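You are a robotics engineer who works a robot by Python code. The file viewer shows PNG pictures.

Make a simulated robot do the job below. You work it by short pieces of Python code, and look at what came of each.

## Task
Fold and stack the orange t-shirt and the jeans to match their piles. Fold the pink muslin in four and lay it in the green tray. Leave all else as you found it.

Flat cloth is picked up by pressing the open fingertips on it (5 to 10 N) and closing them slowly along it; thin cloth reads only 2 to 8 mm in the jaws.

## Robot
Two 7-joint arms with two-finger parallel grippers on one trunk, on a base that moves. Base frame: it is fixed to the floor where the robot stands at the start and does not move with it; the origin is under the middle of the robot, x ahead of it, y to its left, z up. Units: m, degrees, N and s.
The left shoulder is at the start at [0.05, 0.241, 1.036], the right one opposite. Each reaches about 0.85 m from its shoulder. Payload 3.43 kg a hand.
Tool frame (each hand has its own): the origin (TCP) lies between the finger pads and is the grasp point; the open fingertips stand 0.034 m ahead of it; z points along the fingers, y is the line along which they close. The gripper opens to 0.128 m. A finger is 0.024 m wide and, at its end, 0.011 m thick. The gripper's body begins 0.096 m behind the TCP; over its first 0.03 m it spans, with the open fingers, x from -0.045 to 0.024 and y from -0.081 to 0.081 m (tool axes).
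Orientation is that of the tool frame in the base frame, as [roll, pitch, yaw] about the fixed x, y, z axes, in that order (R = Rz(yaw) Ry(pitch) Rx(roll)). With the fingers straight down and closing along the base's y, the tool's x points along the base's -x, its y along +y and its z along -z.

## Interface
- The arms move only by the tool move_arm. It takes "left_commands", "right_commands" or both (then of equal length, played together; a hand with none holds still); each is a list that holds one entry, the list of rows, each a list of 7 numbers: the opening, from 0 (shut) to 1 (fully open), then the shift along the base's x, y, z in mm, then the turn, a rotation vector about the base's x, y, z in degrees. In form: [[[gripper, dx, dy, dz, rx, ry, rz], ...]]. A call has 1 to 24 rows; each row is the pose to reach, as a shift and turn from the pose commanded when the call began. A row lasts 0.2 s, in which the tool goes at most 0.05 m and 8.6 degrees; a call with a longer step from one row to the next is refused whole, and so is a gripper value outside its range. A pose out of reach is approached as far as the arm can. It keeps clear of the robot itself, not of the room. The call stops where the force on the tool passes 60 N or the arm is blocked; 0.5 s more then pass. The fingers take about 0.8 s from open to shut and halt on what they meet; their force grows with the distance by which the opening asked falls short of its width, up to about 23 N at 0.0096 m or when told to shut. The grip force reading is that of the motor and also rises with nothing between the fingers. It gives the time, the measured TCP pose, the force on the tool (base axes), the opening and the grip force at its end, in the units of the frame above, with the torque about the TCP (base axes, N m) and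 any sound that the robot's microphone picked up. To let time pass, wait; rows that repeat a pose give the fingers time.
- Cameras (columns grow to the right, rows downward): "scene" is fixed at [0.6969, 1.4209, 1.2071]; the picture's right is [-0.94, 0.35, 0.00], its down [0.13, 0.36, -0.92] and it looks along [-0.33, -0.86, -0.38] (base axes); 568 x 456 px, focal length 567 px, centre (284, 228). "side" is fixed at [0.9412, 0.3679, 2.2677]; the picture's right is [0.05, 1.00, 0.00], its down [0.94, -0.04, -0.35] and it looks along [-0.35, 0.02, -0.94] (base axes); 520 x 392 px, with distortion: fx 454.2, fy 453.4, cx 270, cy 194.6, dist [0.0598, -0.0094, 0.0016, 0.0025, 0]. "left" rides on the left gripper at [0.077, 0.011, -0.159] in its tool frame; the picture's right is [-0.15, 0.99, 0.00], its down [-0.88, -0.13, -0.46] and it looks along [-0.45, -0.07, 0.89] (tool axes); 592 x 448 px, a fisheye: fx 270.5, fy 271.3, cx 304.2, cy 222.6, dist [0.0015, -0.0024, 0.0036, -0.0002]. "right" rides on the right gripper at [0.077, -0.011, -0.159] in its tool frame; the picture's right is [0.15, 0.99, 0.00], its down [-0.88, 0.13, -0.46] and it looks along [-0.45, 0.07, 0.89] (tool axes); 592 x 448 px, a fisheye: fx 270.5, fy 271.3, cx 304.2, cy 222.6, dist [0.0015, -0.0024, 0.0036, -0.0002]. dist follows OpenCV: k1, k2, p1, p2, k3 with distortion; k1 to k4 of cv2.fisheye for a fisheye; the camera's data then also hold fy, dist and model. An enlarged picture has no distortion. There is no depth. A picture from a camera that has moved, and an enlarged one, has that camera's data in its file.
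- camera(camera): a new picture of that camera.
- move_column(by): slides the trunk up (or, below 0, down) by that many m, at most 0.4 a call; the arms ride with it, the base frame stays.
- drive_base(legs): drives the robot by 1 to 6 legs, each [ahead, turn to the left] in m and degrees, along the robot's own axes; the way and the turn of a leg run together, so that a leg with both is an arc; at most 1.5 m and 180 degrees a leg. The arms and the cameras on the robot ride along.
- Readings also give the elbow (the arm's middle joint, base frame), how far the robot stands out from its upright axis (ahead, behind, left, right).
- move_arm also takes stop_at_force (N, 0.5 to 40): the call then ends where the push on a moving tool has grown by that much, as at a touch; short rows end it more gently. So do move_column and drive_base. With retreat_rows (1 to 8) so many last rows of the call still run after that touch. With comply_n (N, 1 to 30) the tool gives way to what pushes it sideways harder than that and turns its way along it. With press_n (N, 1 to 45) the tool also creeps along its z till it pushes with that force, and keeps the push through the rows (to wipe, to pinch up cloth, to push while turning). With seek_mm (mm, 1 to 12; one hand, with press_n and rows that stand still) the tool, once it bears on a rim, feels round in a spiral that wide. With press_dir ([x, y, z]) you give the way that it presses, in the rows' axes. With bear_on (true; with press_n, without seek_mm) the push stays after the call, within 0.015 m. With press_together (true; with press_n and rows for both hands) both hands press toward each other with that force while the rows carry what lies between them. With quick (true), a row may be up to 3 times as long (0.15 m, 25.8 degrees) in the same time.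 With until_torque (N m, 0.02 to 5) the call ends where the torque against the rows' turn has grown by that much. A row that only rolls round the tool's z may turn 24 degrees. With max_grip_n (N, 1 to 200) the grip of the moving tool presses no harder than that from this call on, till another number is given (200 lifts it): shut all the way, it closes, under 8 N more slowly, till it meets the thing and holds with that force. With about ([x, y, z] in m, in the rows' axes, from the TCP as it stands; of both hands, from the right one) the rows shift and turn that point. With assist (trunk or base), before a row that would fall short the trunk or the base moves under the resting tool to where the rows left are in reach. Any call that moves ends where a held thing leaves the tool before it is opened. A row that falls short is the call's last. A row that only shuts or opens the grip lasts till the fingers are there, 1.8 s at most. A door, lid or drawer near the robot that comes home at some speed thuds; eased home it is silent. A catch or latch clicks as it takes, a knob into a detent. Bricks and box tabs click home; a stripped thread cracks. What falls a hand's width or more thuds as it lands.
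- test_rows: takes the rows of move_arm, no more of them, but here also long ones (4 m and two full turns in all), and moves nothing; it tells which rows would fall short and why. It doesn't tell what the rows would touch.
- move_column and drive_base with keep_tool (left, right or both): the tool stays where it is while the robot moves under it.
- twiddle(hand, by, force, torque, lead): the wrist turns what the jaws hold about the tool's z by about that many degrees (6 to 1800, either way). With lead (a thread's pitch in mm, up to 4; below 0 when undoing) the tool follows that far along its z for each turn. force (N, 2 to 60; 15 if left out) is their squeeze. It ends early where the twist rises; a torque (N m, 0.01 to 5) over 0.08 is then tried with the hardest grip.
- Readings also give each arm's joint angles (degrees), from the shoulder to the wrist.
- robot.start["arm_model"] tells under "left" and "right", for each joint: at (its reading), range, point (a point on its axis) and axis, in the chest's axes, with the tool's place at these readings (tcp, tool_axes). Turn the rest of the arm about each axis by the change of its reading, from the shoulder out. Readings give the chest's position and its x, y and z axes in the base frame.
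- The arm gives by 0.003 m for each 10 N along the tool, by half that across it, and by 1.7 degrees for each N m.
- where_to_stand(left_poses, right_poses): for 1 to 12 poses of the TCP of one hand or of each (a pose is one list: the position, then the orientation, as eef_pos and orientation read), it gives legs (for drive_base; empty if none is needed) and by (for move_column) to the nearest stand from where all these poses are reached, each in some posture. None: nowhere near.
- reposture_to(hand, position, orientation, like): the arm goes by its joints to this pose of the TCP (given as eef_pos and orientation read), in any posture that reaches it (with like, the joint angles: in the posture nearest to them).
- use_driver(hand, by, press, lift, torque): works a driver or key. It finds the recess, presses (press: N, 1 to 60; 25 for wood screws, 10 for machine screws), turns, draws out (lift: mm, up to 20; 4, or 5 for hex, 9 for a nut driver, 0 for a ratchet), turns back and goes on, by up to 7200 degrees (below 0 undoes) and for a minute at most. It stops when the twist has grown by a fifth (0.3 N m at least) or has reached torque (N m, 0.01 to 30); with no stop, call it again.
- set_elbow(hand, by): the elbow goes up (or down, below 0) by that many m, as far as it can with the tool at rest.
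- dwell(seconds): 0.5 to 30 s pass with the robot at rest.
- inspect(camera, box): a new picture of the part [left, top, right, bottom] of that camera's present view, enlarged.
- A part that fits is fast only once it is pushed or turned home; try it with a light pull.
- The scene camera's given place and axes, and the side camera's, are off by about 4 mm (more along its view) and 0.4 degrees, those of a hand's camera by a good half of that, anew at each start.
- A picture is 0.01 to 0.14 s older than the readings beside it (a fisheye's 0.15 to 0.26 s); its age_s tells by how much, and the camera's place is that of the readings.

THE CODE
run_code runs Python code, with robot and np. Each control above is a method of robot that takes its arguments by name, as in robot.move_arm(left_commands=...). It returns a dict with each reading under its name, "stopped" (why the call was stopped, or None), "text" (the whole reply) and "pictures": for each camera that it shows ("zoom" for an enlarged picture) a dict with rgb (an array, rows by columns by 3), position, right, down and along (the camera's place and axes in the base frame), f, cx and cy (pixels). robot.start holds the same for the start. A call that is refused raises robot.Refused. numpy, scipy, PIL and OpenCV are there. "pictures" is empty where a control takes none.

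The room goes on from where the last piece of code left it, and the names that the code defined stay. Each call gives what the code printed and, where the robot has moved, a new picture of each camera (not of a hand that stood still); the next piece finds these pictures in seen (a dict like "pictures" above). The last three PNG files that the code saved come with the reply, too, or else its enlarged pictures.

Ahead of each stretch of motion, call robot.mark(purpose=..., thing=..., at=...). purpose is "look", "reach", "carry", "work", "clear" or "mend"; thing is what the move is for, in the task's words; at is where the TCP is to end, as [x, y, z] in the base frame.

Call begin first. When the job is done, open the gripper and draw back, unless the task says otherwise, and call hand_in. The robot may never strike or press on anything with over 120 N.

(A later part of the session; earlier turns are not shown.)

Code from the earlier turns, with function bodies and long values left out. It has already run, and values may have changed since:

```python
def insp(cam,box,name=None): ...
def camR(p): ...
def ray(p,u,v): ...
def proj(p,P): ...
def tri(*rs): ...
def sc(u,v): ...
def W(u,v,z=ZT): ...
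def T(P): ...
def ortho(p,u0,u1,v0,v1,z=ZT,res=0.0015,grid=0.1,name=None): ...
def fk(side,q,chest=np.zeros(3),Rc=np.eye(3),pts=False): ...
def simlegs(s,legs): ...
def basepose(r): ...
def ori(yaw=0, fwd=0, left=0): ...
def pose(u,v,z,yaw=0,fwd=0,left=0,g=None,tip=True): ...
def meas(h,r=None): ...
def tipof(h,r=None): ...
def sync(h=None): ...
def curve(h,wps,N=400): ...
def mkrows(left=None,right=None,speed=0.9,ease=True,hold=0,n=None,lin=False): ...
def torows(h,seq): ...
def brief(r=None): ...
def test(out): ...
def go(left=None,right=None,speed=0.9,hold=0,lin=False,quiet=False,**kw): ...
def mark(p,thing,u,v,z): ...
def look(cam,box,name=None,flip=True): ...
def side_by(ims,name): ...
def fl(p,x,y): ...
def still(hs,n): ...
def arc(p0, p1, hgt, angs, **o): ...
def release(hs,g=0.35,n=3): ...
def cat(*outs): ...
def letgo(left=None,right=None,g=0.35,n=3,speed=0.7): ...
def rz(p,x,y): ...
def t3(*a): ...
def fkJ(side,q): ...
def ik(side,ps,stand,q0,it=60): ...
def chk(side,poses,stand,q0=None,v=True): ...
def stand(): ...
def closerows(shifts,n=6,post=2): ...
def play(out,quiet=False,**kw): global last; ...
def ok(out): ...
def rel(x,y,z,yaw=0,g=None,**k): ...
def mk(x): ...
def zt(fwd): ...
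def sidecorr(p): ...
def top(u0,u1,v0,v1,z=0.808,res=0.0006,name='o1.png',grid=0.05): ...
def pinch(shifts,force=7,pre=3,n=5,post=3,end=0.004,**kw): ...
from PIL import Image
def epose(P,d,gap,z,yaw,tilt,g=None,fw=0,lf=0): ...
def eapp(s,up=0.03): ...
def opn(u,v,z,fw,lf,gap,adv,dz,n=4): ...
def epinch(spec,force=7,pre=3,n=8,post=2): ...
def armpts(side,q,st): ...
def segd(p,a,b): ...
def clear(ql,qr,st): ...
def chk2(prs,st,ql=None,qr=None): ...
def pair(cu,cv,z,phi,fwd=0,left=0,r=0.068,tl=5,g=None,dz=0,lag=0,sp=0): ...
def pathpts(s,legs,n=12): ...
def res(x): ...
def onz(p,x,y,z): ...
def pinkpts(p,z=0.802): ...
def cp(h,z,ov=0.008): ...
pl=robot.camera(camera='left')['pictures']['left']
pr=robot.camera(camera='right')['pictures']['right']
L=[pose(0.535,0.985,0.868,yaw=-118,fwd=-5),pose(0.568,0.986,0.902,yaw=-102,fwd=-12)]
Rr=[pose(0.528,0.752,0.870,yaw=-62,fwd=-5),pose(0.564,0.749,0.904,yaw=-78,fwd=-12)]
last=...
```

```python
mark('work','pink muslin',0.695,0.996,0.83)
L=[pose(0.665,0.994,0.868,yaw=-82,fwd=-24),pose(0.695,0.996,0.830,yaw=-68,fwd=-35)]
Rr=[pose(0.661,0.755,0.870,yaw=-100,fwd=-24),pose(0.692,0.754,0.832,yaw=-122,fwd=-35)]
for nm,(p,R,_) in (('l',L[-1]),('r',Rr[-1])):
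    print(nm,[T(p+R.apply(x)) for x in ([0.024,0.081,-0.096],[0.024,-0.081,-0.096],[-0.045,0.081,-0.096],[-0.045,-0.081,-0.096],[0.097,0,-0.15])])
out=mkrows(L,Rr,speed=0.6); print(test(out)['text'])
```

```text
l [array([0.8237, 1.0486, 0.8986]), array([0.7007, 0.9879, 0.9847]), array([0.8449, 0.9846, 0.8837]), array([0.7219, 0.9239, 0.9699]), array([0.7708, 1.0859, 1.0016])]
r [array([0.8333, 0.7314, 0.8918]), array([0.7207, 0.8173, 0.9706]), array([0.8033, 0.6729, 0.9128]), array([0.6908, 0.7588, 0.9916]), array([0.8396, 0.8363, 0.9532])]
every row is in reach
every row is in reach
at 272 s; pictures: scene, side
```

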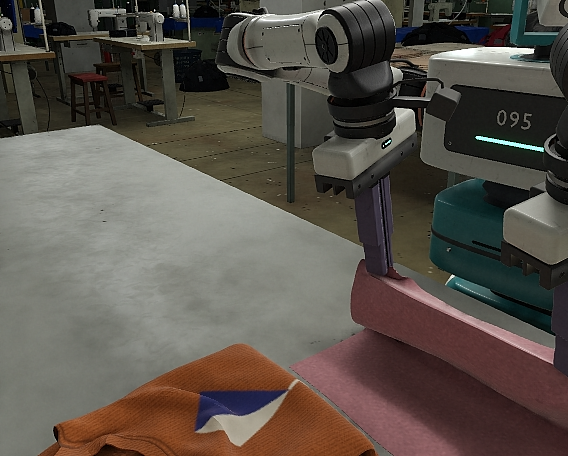

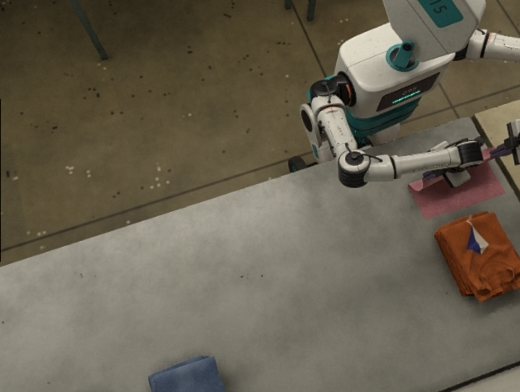

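```python
Rr=[pose(0.661,0.755,0.870,yaw=-103,fwd=-23,left=3),pose(0.692,0.754,0.832,yaw=-128,fwd=-33,left=8)]
p,R,_=Rr[-1]; print([T(p+R.apply(x)) for x in ([0.024,0.081,-0.096],[0.024,-0.081,-0.096],[-0.045,0.081,-0.096],[0.097,0,-0.15])])
play(ok(mkrows(L,Rr,speed=0.6)))
look('left',[200,80,420,280],'a.png',flip=False);look('right',[200,20,420,260],'b.png',flip=False);
```

```text
[array([0.8273, 0.7093, 0.8931]), array([0.7241, 0.8031, 0.9755]), array([0.7895, 0.6538, 0.909 ]), array([0.845 , 0.8078, 0.9623])]
every row is in reach
t=275.6 stopped=None
 l tip [0.6944 0.995  0.8303] z[-0.57 -0.   -0.82] y[ 0.76  0.38 -0.53] F [-2.3 -1.9 -1.2] open 0.0016 gf 22.7 q [ 101   14 -115   44  126 -115  -46] elb [0.56 1.08 1.08]
 r tip [0.6917 0.7553 0.8317] z[-0.54  0.13 -0.83] y[ 0.64 -0.58 -0.51] F [-0.2  2.   1.3] open 0.0020 gf 22.6 q [ 96  10 -99  55 -50 102   0] elb [0.63 0.5  1.07]
 base [0.2439 0.7439 5.8441] chest z 1.035
left joints allow a turn about the tool's z of: [120.0, -220.0]
right joints allow a turn about the tool's z of: [190.0, -180.0]
stops so far: 1
at 276 s; pictures: scene, right, left, side, a.png, b.png
```

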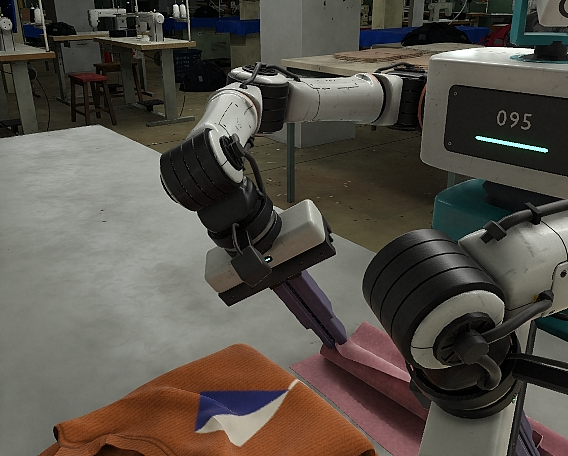

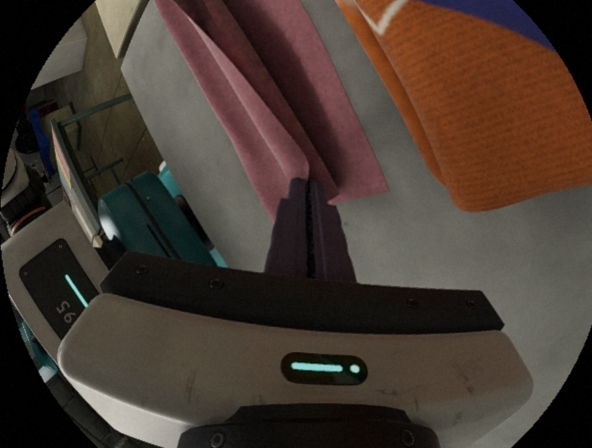

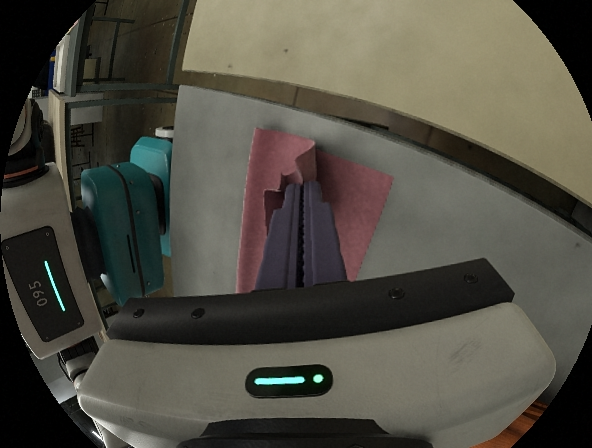

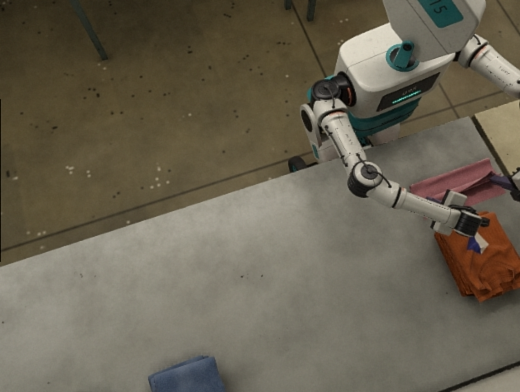

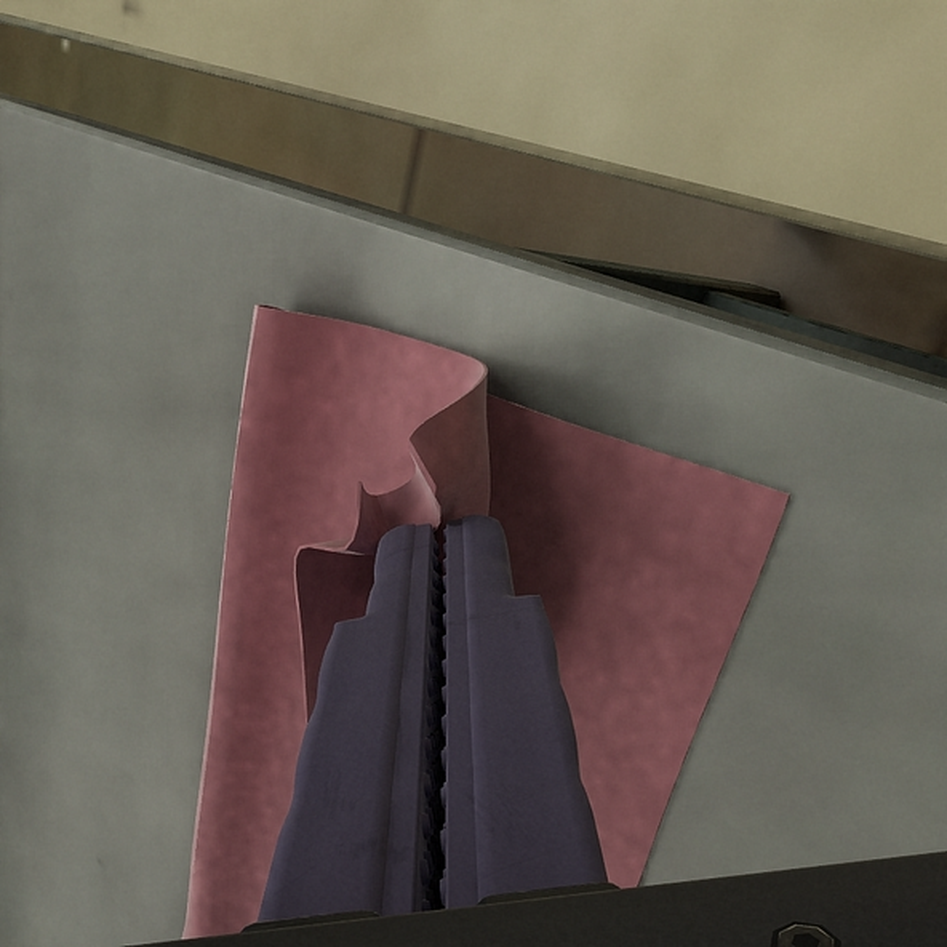

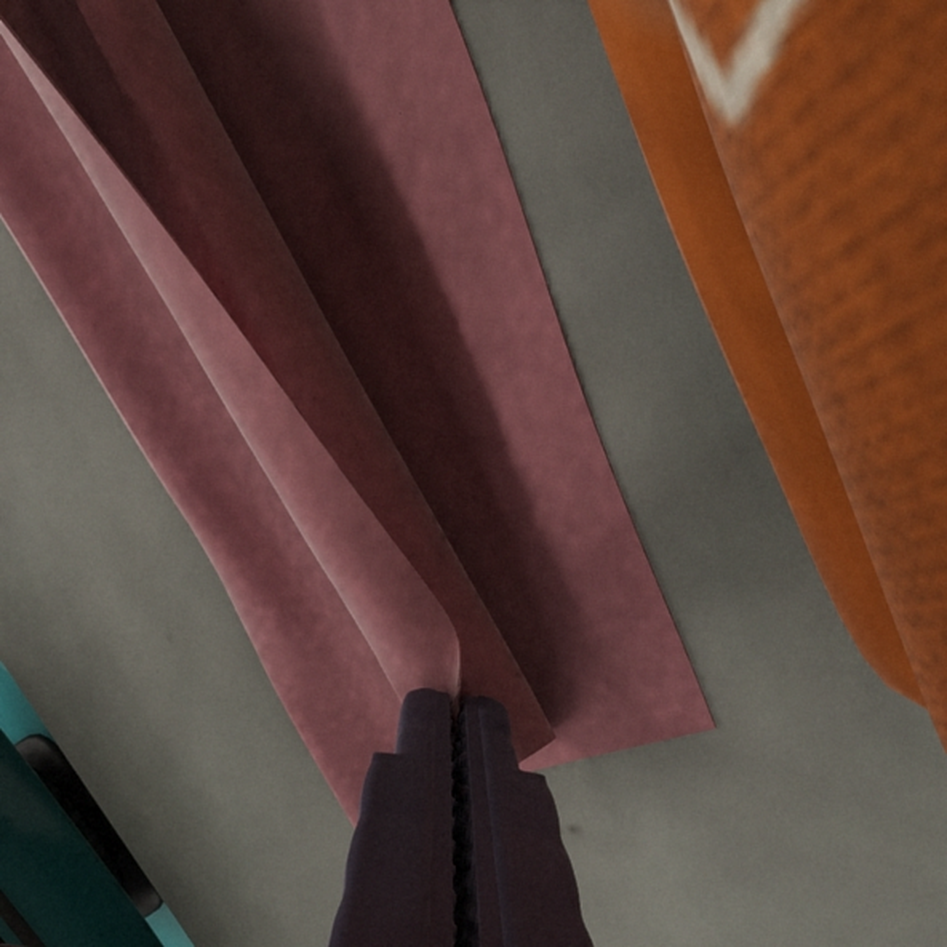

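```python
top(0.52,0.80,0.70,1.06,0.806,0.0005,'o3.png',grid=0.02)
ortho(insp('left',[200,80,420,300]),0.52,0.80,0.70,1.06,z=0.804,res=0.0005,grid=0.02,name='o1.png')
look('scene',[270,300,470,456],'c.png');
```

```text
at 276 s; pictures: o3.png, o1.png, c.png
```

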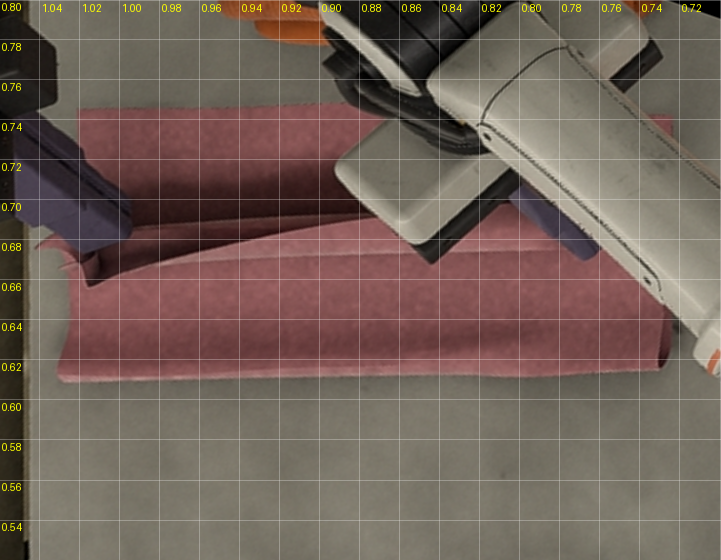

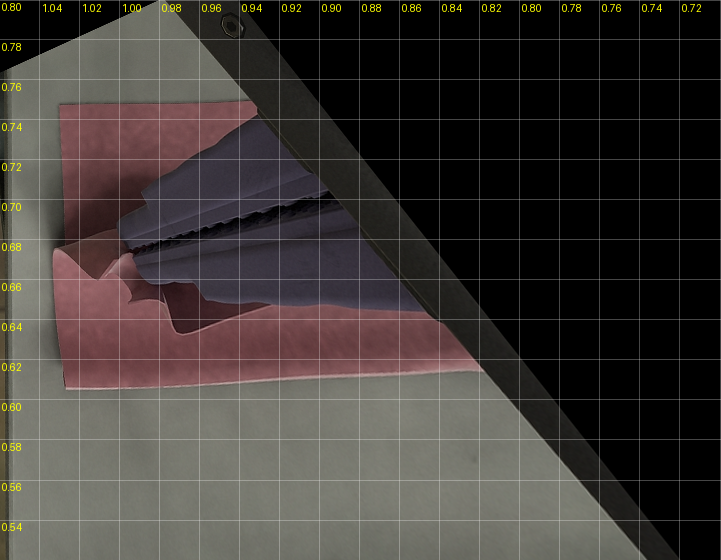

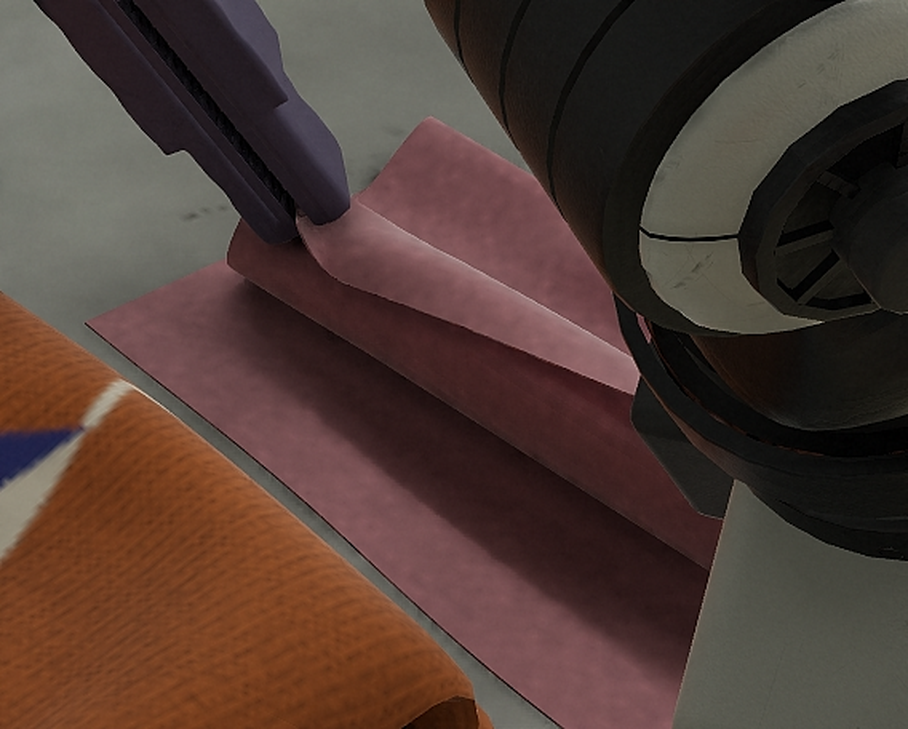

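```python
L=[pose(0.677,0.995,0.828,yaw=-68,fwd=-35)]
Rr=[pose(0.669,0.754,0.830,yaw=-128,fwd=-34,left=8)]
play(ok(mkrows(L,Rr,speed=0.2)))
top(0.52,0.80,0.70,1.06,0.806,0.0005,'o3.png',grid=0.02)
ortho(insp('left',[200,80,420,300]),0.52,0.80,0.70,1.06,z=0.804,res=0.0005,grid=0.02,name='o1.png')
look('scene',[270,300,470,456],'c.png');
```

```text
every row is in reach
t=276.7 stopped=None
 l tip [0.6768 0.9938 0.8283] z[-0.57  0.   -0.82] y[ 0.76  0.38 -0.53] F [-0.7  0.2 -0.9] open 0.0016 gf 22.8 q [ 102   19 -114   54  126 -113  -41] elb [0.55 1.1  1.09]
 r tip [0.6689 0.7544 0.8299] z[-0.56  0.13 -0.82] y[ 0.63 -0.58 -0.52] F [ 0.2  1.8 -0.6] open 0.0020 gf 22.6 q [ 96  13 -98  62 -49 100   4] elb [0.63 0.49 1.06]
 base [0.244  0.7437 5.8388] chest z 1.035
left joints allow a turn about the tool's z of: [130.0, -220.0]
right joints allow a turn about the tool's z of: [190.0, -180.0]
stops so far: 1
at 277 s; pictures: scene, right, left, side, o3.png, o1.png, c.png
```

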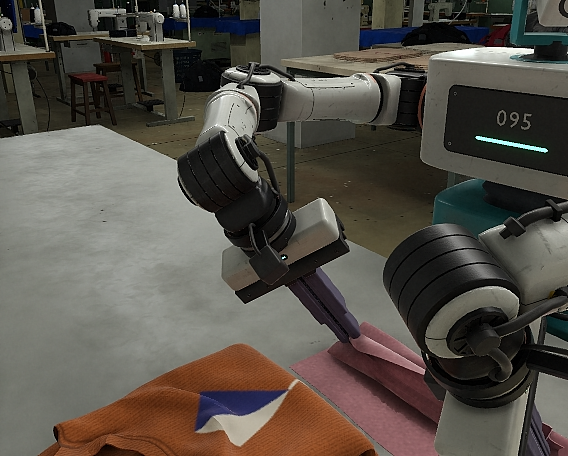

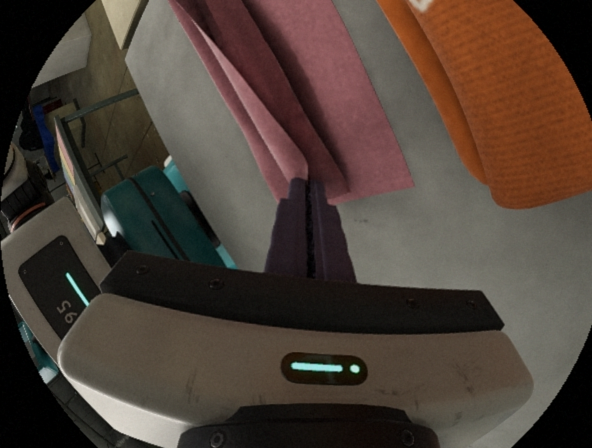

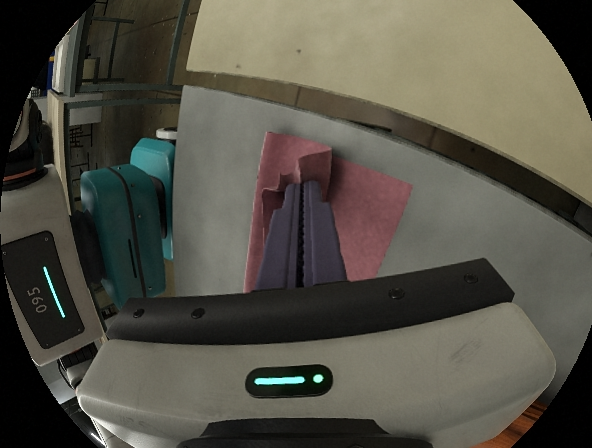

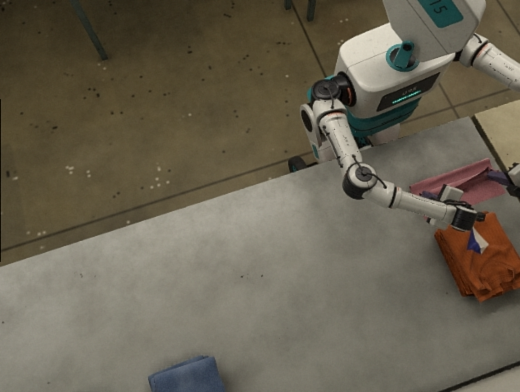

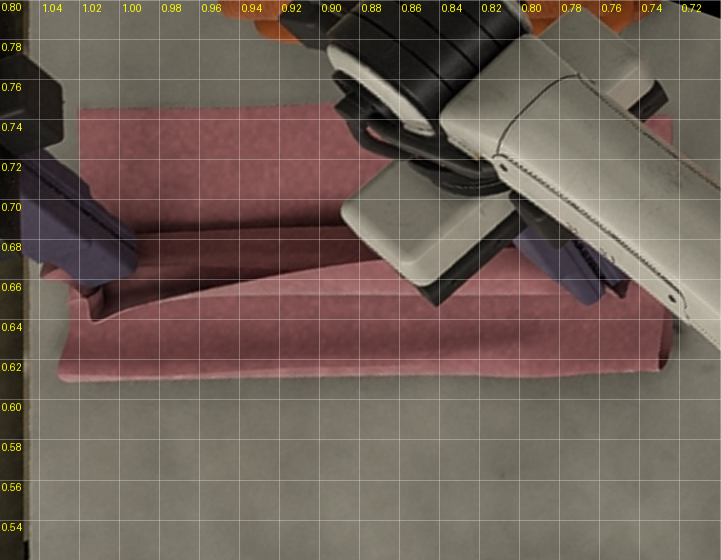

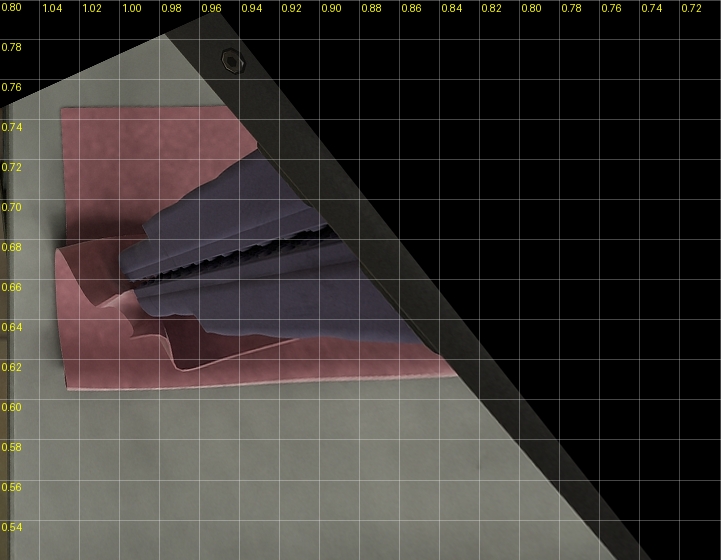

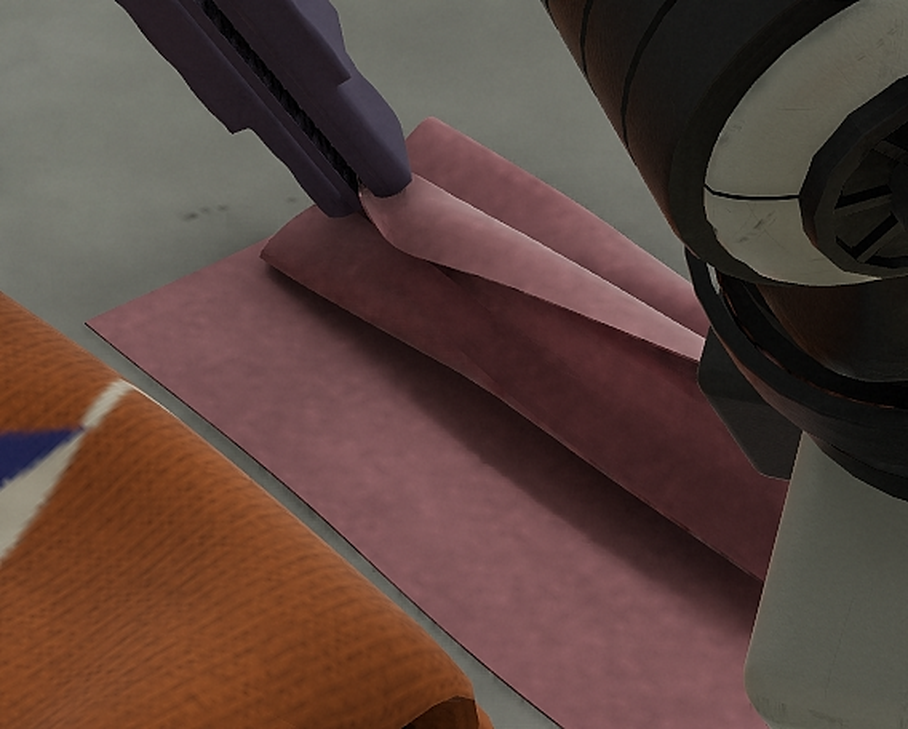

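```python
mark('work','pink muslin',0.71,0.996,0.82)
L=[pose(0.695,0.995,0.829,yaw=-68,fwd=-34),pose(0.711,0.996,0.820,yaw=-68,fwd=-32)]
Rr=[pose(0.690,0.754,0.831,yaw=-128,fwd=-33,left=8),pose(0.707,0.753,0.821,yaw=-128,fwd=-32,left=8)]
play(ok(mkrows(L,Rr,speed=0.25)),quiet=True)
top(0.52,0.80,0.70,1.06,0.806,0.0005,'o3.png',grid=0.02)
mark('clear','pink muslin',0.745,0.99,0.88)
letgo([pose(0.735,0.997,0.84,yaw=-66,fwd=-24),pose(0.75,0.985,0.88,yaw=-58,fwd=-12)],[pose(0.732,0.75,0.841,yaw=-132,fwd=-24,left=7),pose(0.748,0.74,0.88,yaw=-142,fwd=-12,left=4)],g=0.13,n=3,speed=0.7)
top(0.52,0.80,0.70,1.06,0.806,0.0005,'o1.png',grid=0.02);look('scene',[270,280,568,456],'c.png');
```

```text
every row is in reach
t=280.3 stopped=None
 l tip [0.7499 0.9854 0.8803] z[-0.21  0.   -0.98] y[ 0.83  0.53 -0.17] F [-1.6  3.2 -1.6] open 0.0168 gf 0.0 q [ 113   21 -114   60  121  -99  -29] elb [0.53 1.11 1.14]
 r tip [0.748  0.7397 0.8797] z[-0.2   0.07 -0.98] y[ 0.6  -0.78 -0.18] F [-0.2 -0.9  1.1] open 0.0170 gf 0.1 q [ 109   13 -103   64  -58   95   17] elb [0.61 0.49 1.13]
 base [0.244  0.7438 5.8441] chest z 1.035
left joints allow a turn about the tool's z of: [140.0, -210.0]
right joints allow a turn about the tool's z of: [170.0, -190.0]
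stops so far: 1
at 280 s; pictures: scene, right, left, side, o3.png, o1.png, c.png
```

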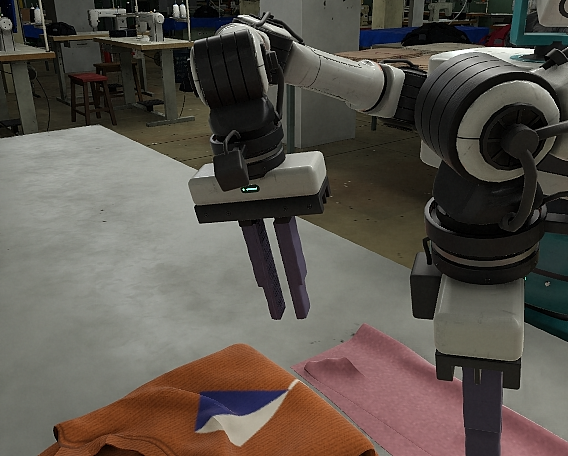

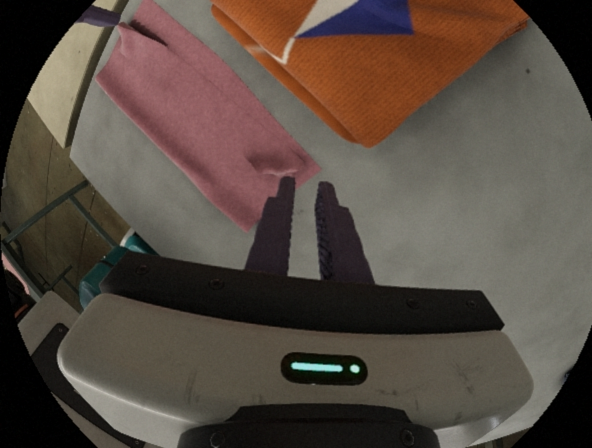

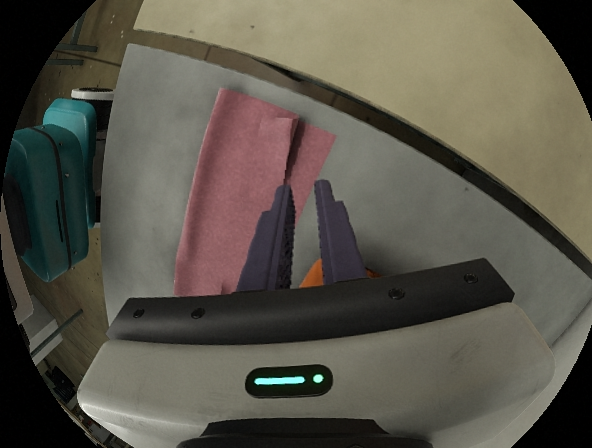

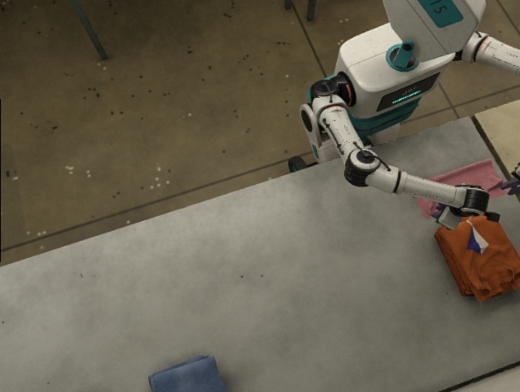

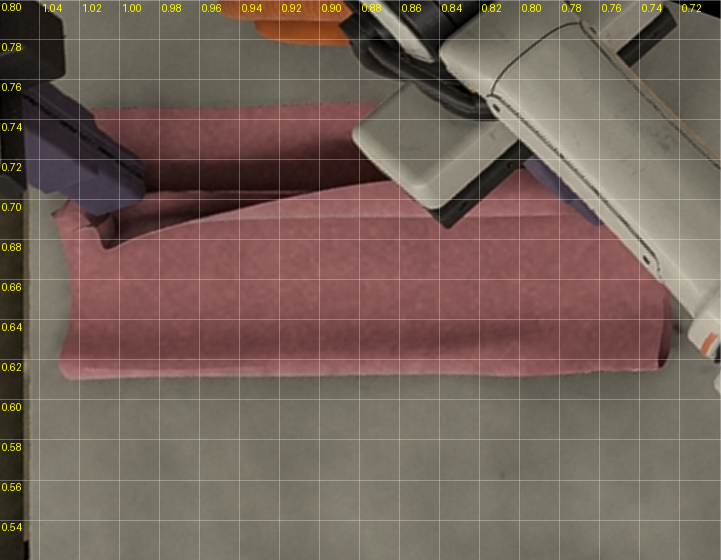

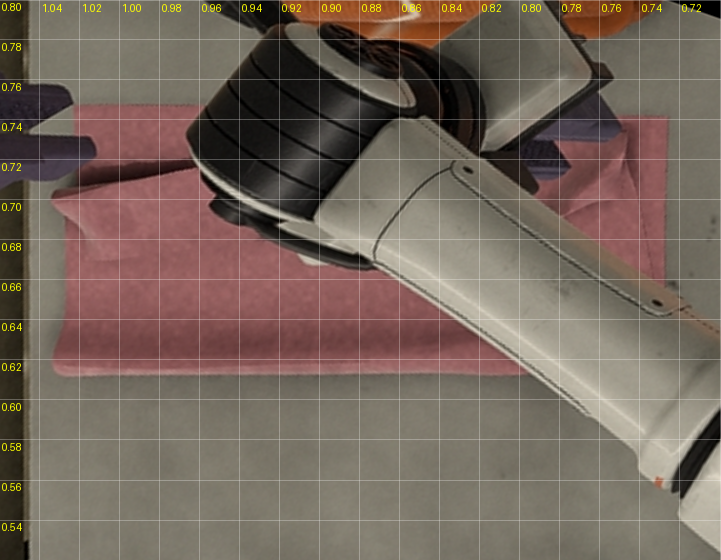

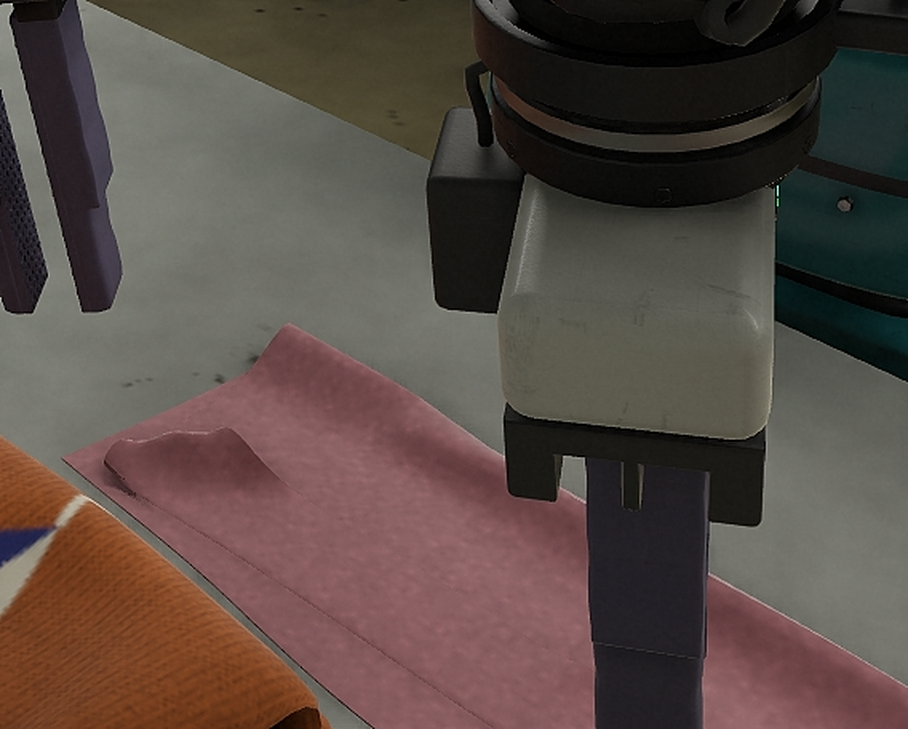

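```python
ortho(insp('left',[160,60,380,300]),0.58,0.78,0.84,1.06,z=0.803,res=0.0003,grid=0.02,name='o1.png')
ortho(insp('right',[150,70,350,270]),0.58,0.78,0.70,0.92,z=0.803,res=0.0003,grid=0.02,name='o2.png')
look('right',[70,0,200,120],'a.png',flip=False);
```

```text
at 280 s; pictures: o1.png, o2.png, a.png
```

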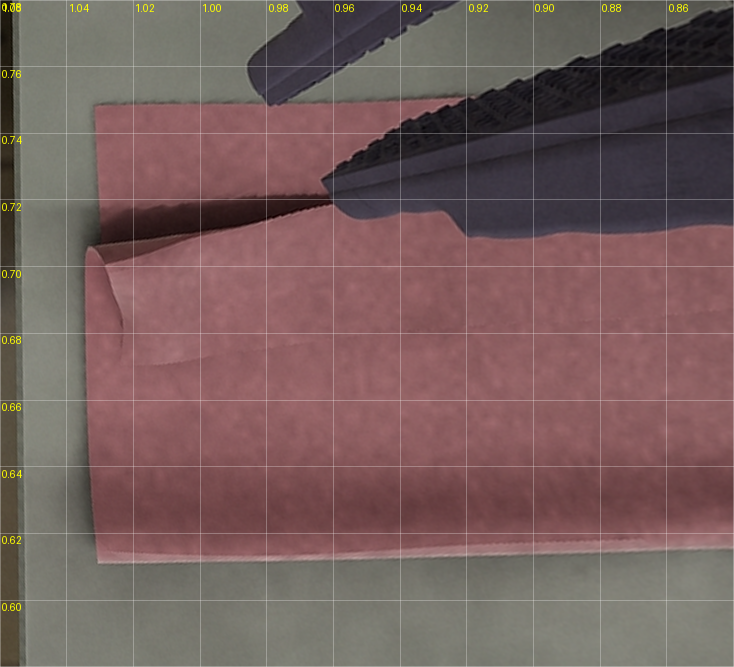

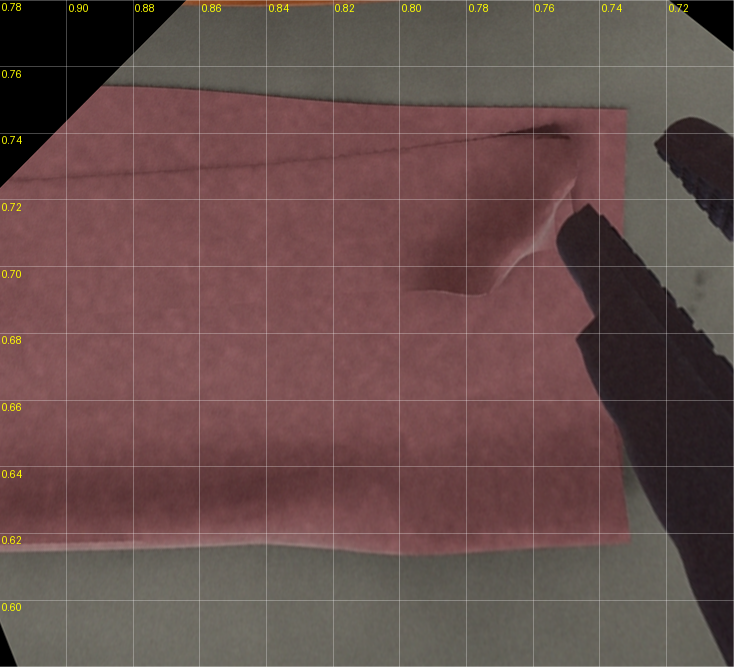

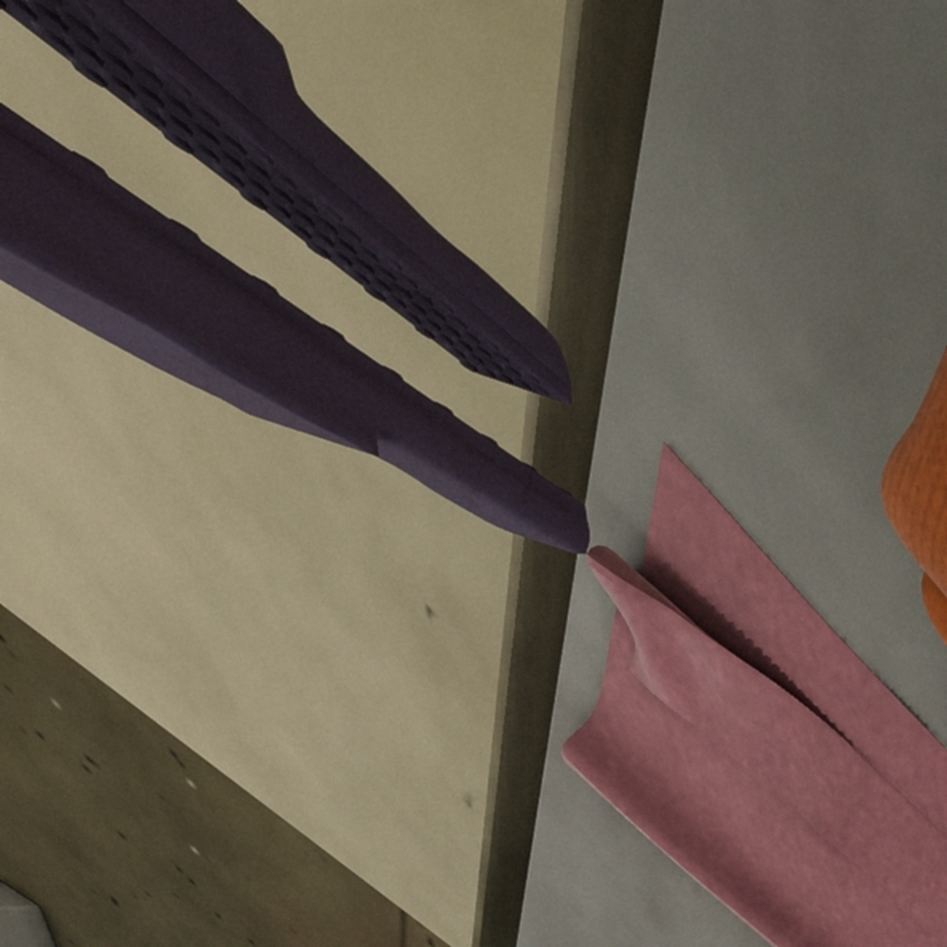

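```python
pa=insp('scene',[280,310,400,400]); Image.fromarray(pa['rgb']).resize((1136,912),Image.LANCZOS).save('a.png')
pb=insp('right',[215,140,335,260]); Image.fromarray(pb['rgb']).resize((888,888),Image.LANCZOS).save('b.png')
pc=insp('left',[200,70,350,220]); Image.fromarray(pc['rgb']).resize((888,888),Image.LANCZOS).save('c.png')
pd=insp('right',[70,0,200,120])
```

```text
at 280 s; pictures: a.png, b.png, c.png
```

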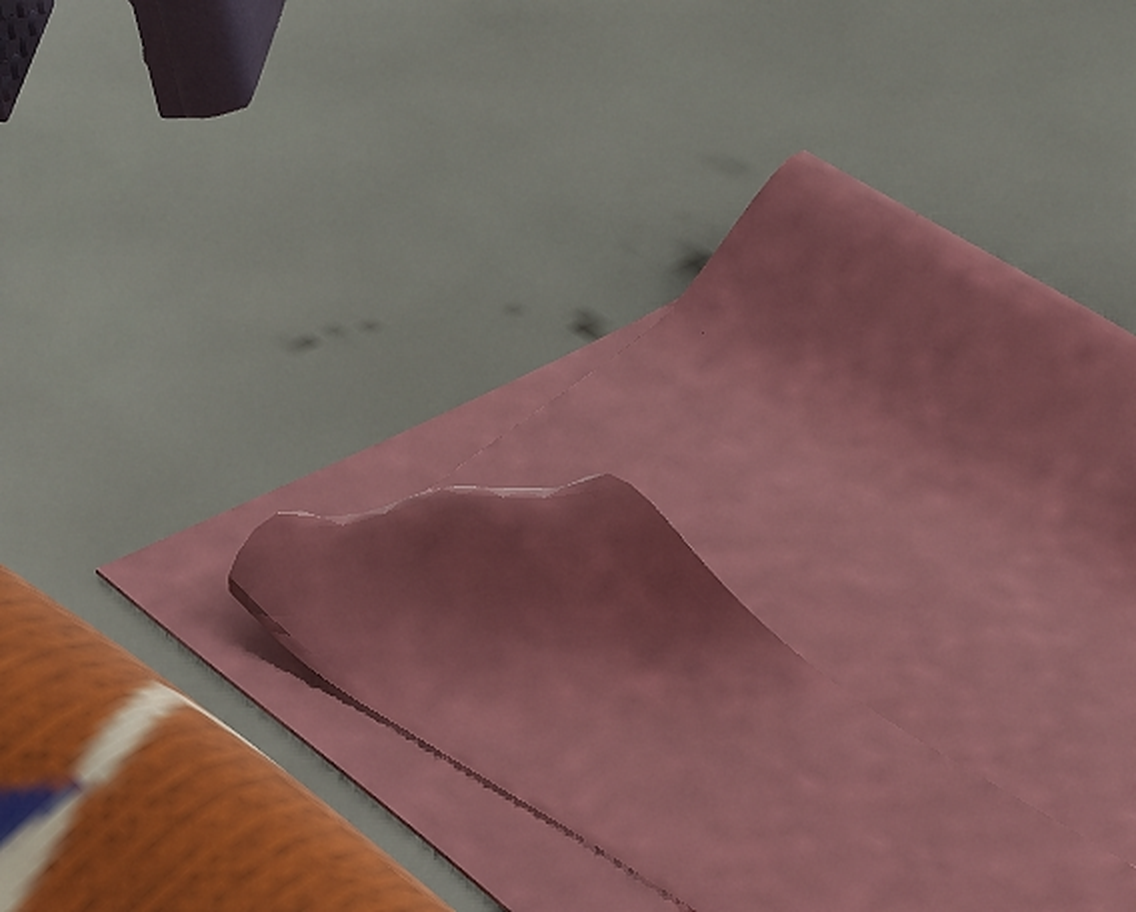

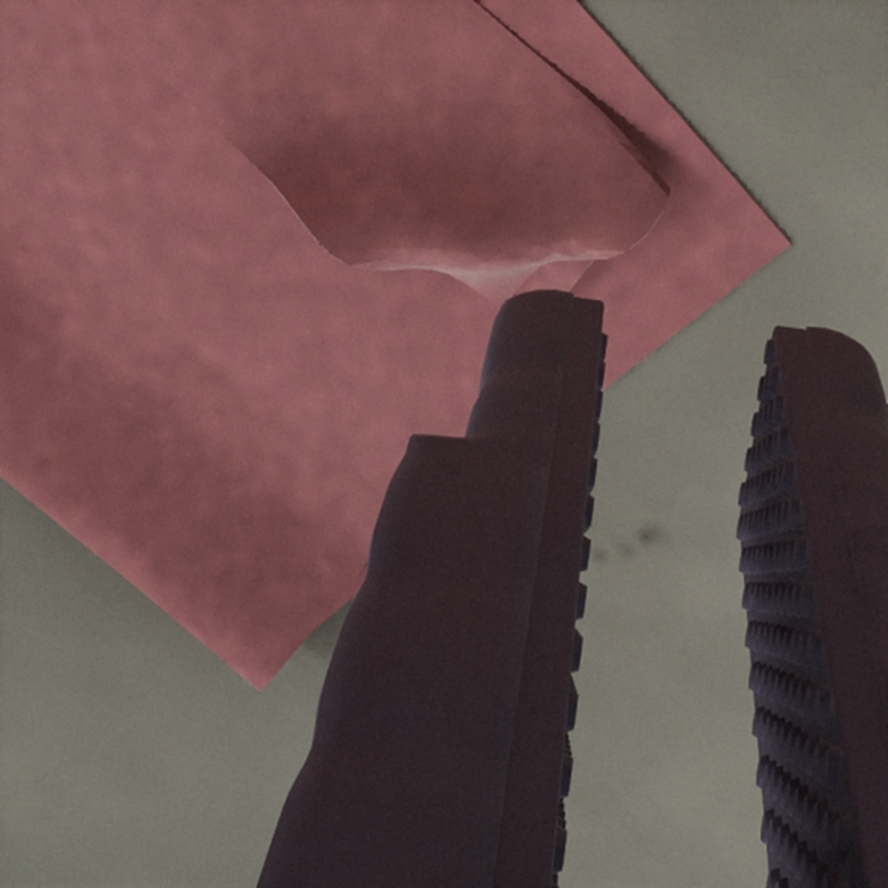

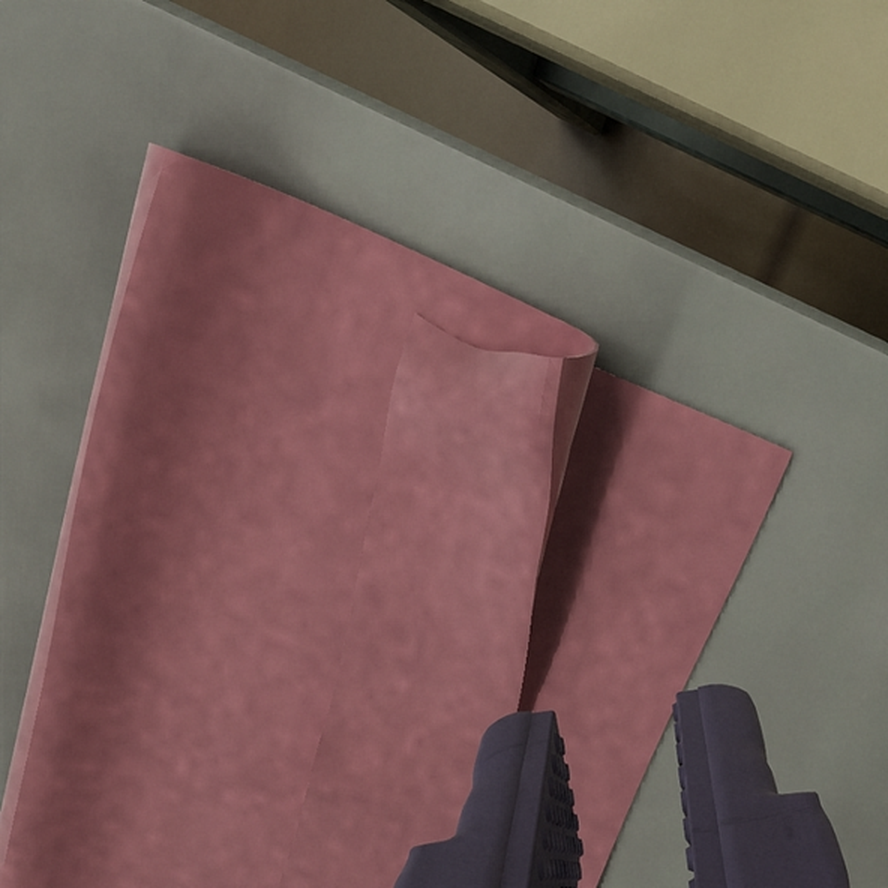

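```python
def tt(nm,*a):
    X,e=tri(*[ray(p,x/s,y/s) for p,x,y,s in a]); print(nm,T(X),e)
tt('left curl',(pc,594,345,1.5),(pd,595,549,1.6))
tt('left ridge',(pc,152,146,1.5),(pd,565,750,1.6))
tt('left bottom corner',(pc,792,452,1.5),(pd,665,443,1.6))
tt('right tip',(pa,608,476,2),(pb,345,262,1.5))
tt('right notch',(pa,340,520,2),(pb,600,258,1.5))
tt('right curl',(pa,230,582,2),(pb,670,190,1.5))
tt('right ridge',(pa,803,152,2),(pb,262,690,1.5))
tt('right bottom corner',(pa,97,572,2),(pb,791,243,1.5))
print(onz(pc,415/1.5,315/1.5,0.804))
```

```text
left curl [0.7072 1.0339 0.8112] [0.0001, 0.0001]
left ridge [0.6211 1.0322 0.812 ] [0.0038, 0.0038]
left bottom corner [0.7492 1.0314 0.7974] [0.0009, 0.0009]
right tip [0.7016 0.7761 0.8272] [0.0042, 0.0042]
right notch [0.7251 0.7526 0.8179] [0.0055, 0.0055]
right curl [0.7406 0.7527 0.8167] [0.0041, 0.0041]
right ridge [0.6285 0.7353 0.8228] [0.0049, 0.0049]
right bottom corner [0.7467 0.7352 0.8111] [0.0038, 0.0038]
[0.6713 1.0238 0.804 ]
at 280 s; pictures: none, as the robot has not moved
```

```python
mark('mend','pink muslin',0.80,1.012,0.812)
def lpl(u,z,fw=12,gp=0.07,v=1.012,g=None):   # u,z: leading corner of the rear finger
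    a=np.radians(fw); return pose(u+gp/2*np.cos(a),v,z+gp/2*np.sin(a),yaw=-90,fwd=fw,g=g)
L=[lpl(0.665,0.845,g=0.07/.128),lpl(0.658,0.8062)]
Rr=[pose(0.675,0.778,0.845,yaw=-122,fwd=2,g=0.012/.128),pose(0.668,0.786,0.8065,yaw=-116,fwd=4)]
play(ok(mkrows(L,Rr,speed=0.6)))
look('left',[200,80,420,280],'a.png',flip=False);look('right',[200,80,420,280],'b.png',flip=False);
```

```text
every row is in reach
t=282.7 stopped=None
 l tip [0.6926 1.0116 0.8138] z[ 0.21 -0.   -0.98] y[0.98 0.   0.21] F [-0.4  3.1  0.4] open 0.0692 gf 0.1 q [ 118   50 -117  113   95  -72  -36] elb [0.44 1.23 1.13]
 r tip [0.6679 0.7861 0.8067] z[ 0.07  0.   -1.  ] y[ 0.9  -0.44  0.06] F [ 0.4 -0.4  0.2] open 0.0110 gf 0.0 q [ 110   12 -105   98  -76   77   23] elb [0.61 0.49 1.14]
 base [0.244  0.7437 5.8441] chest z 1.035
left joints allow a turn about the tool's z of: [130.0, -210.0]
right joints allow a turn about the tool's z of: [180.0, -190.0]
stops so far: 1
at 283 s; pictures: scene, right, left, side, a.png, b.png
```

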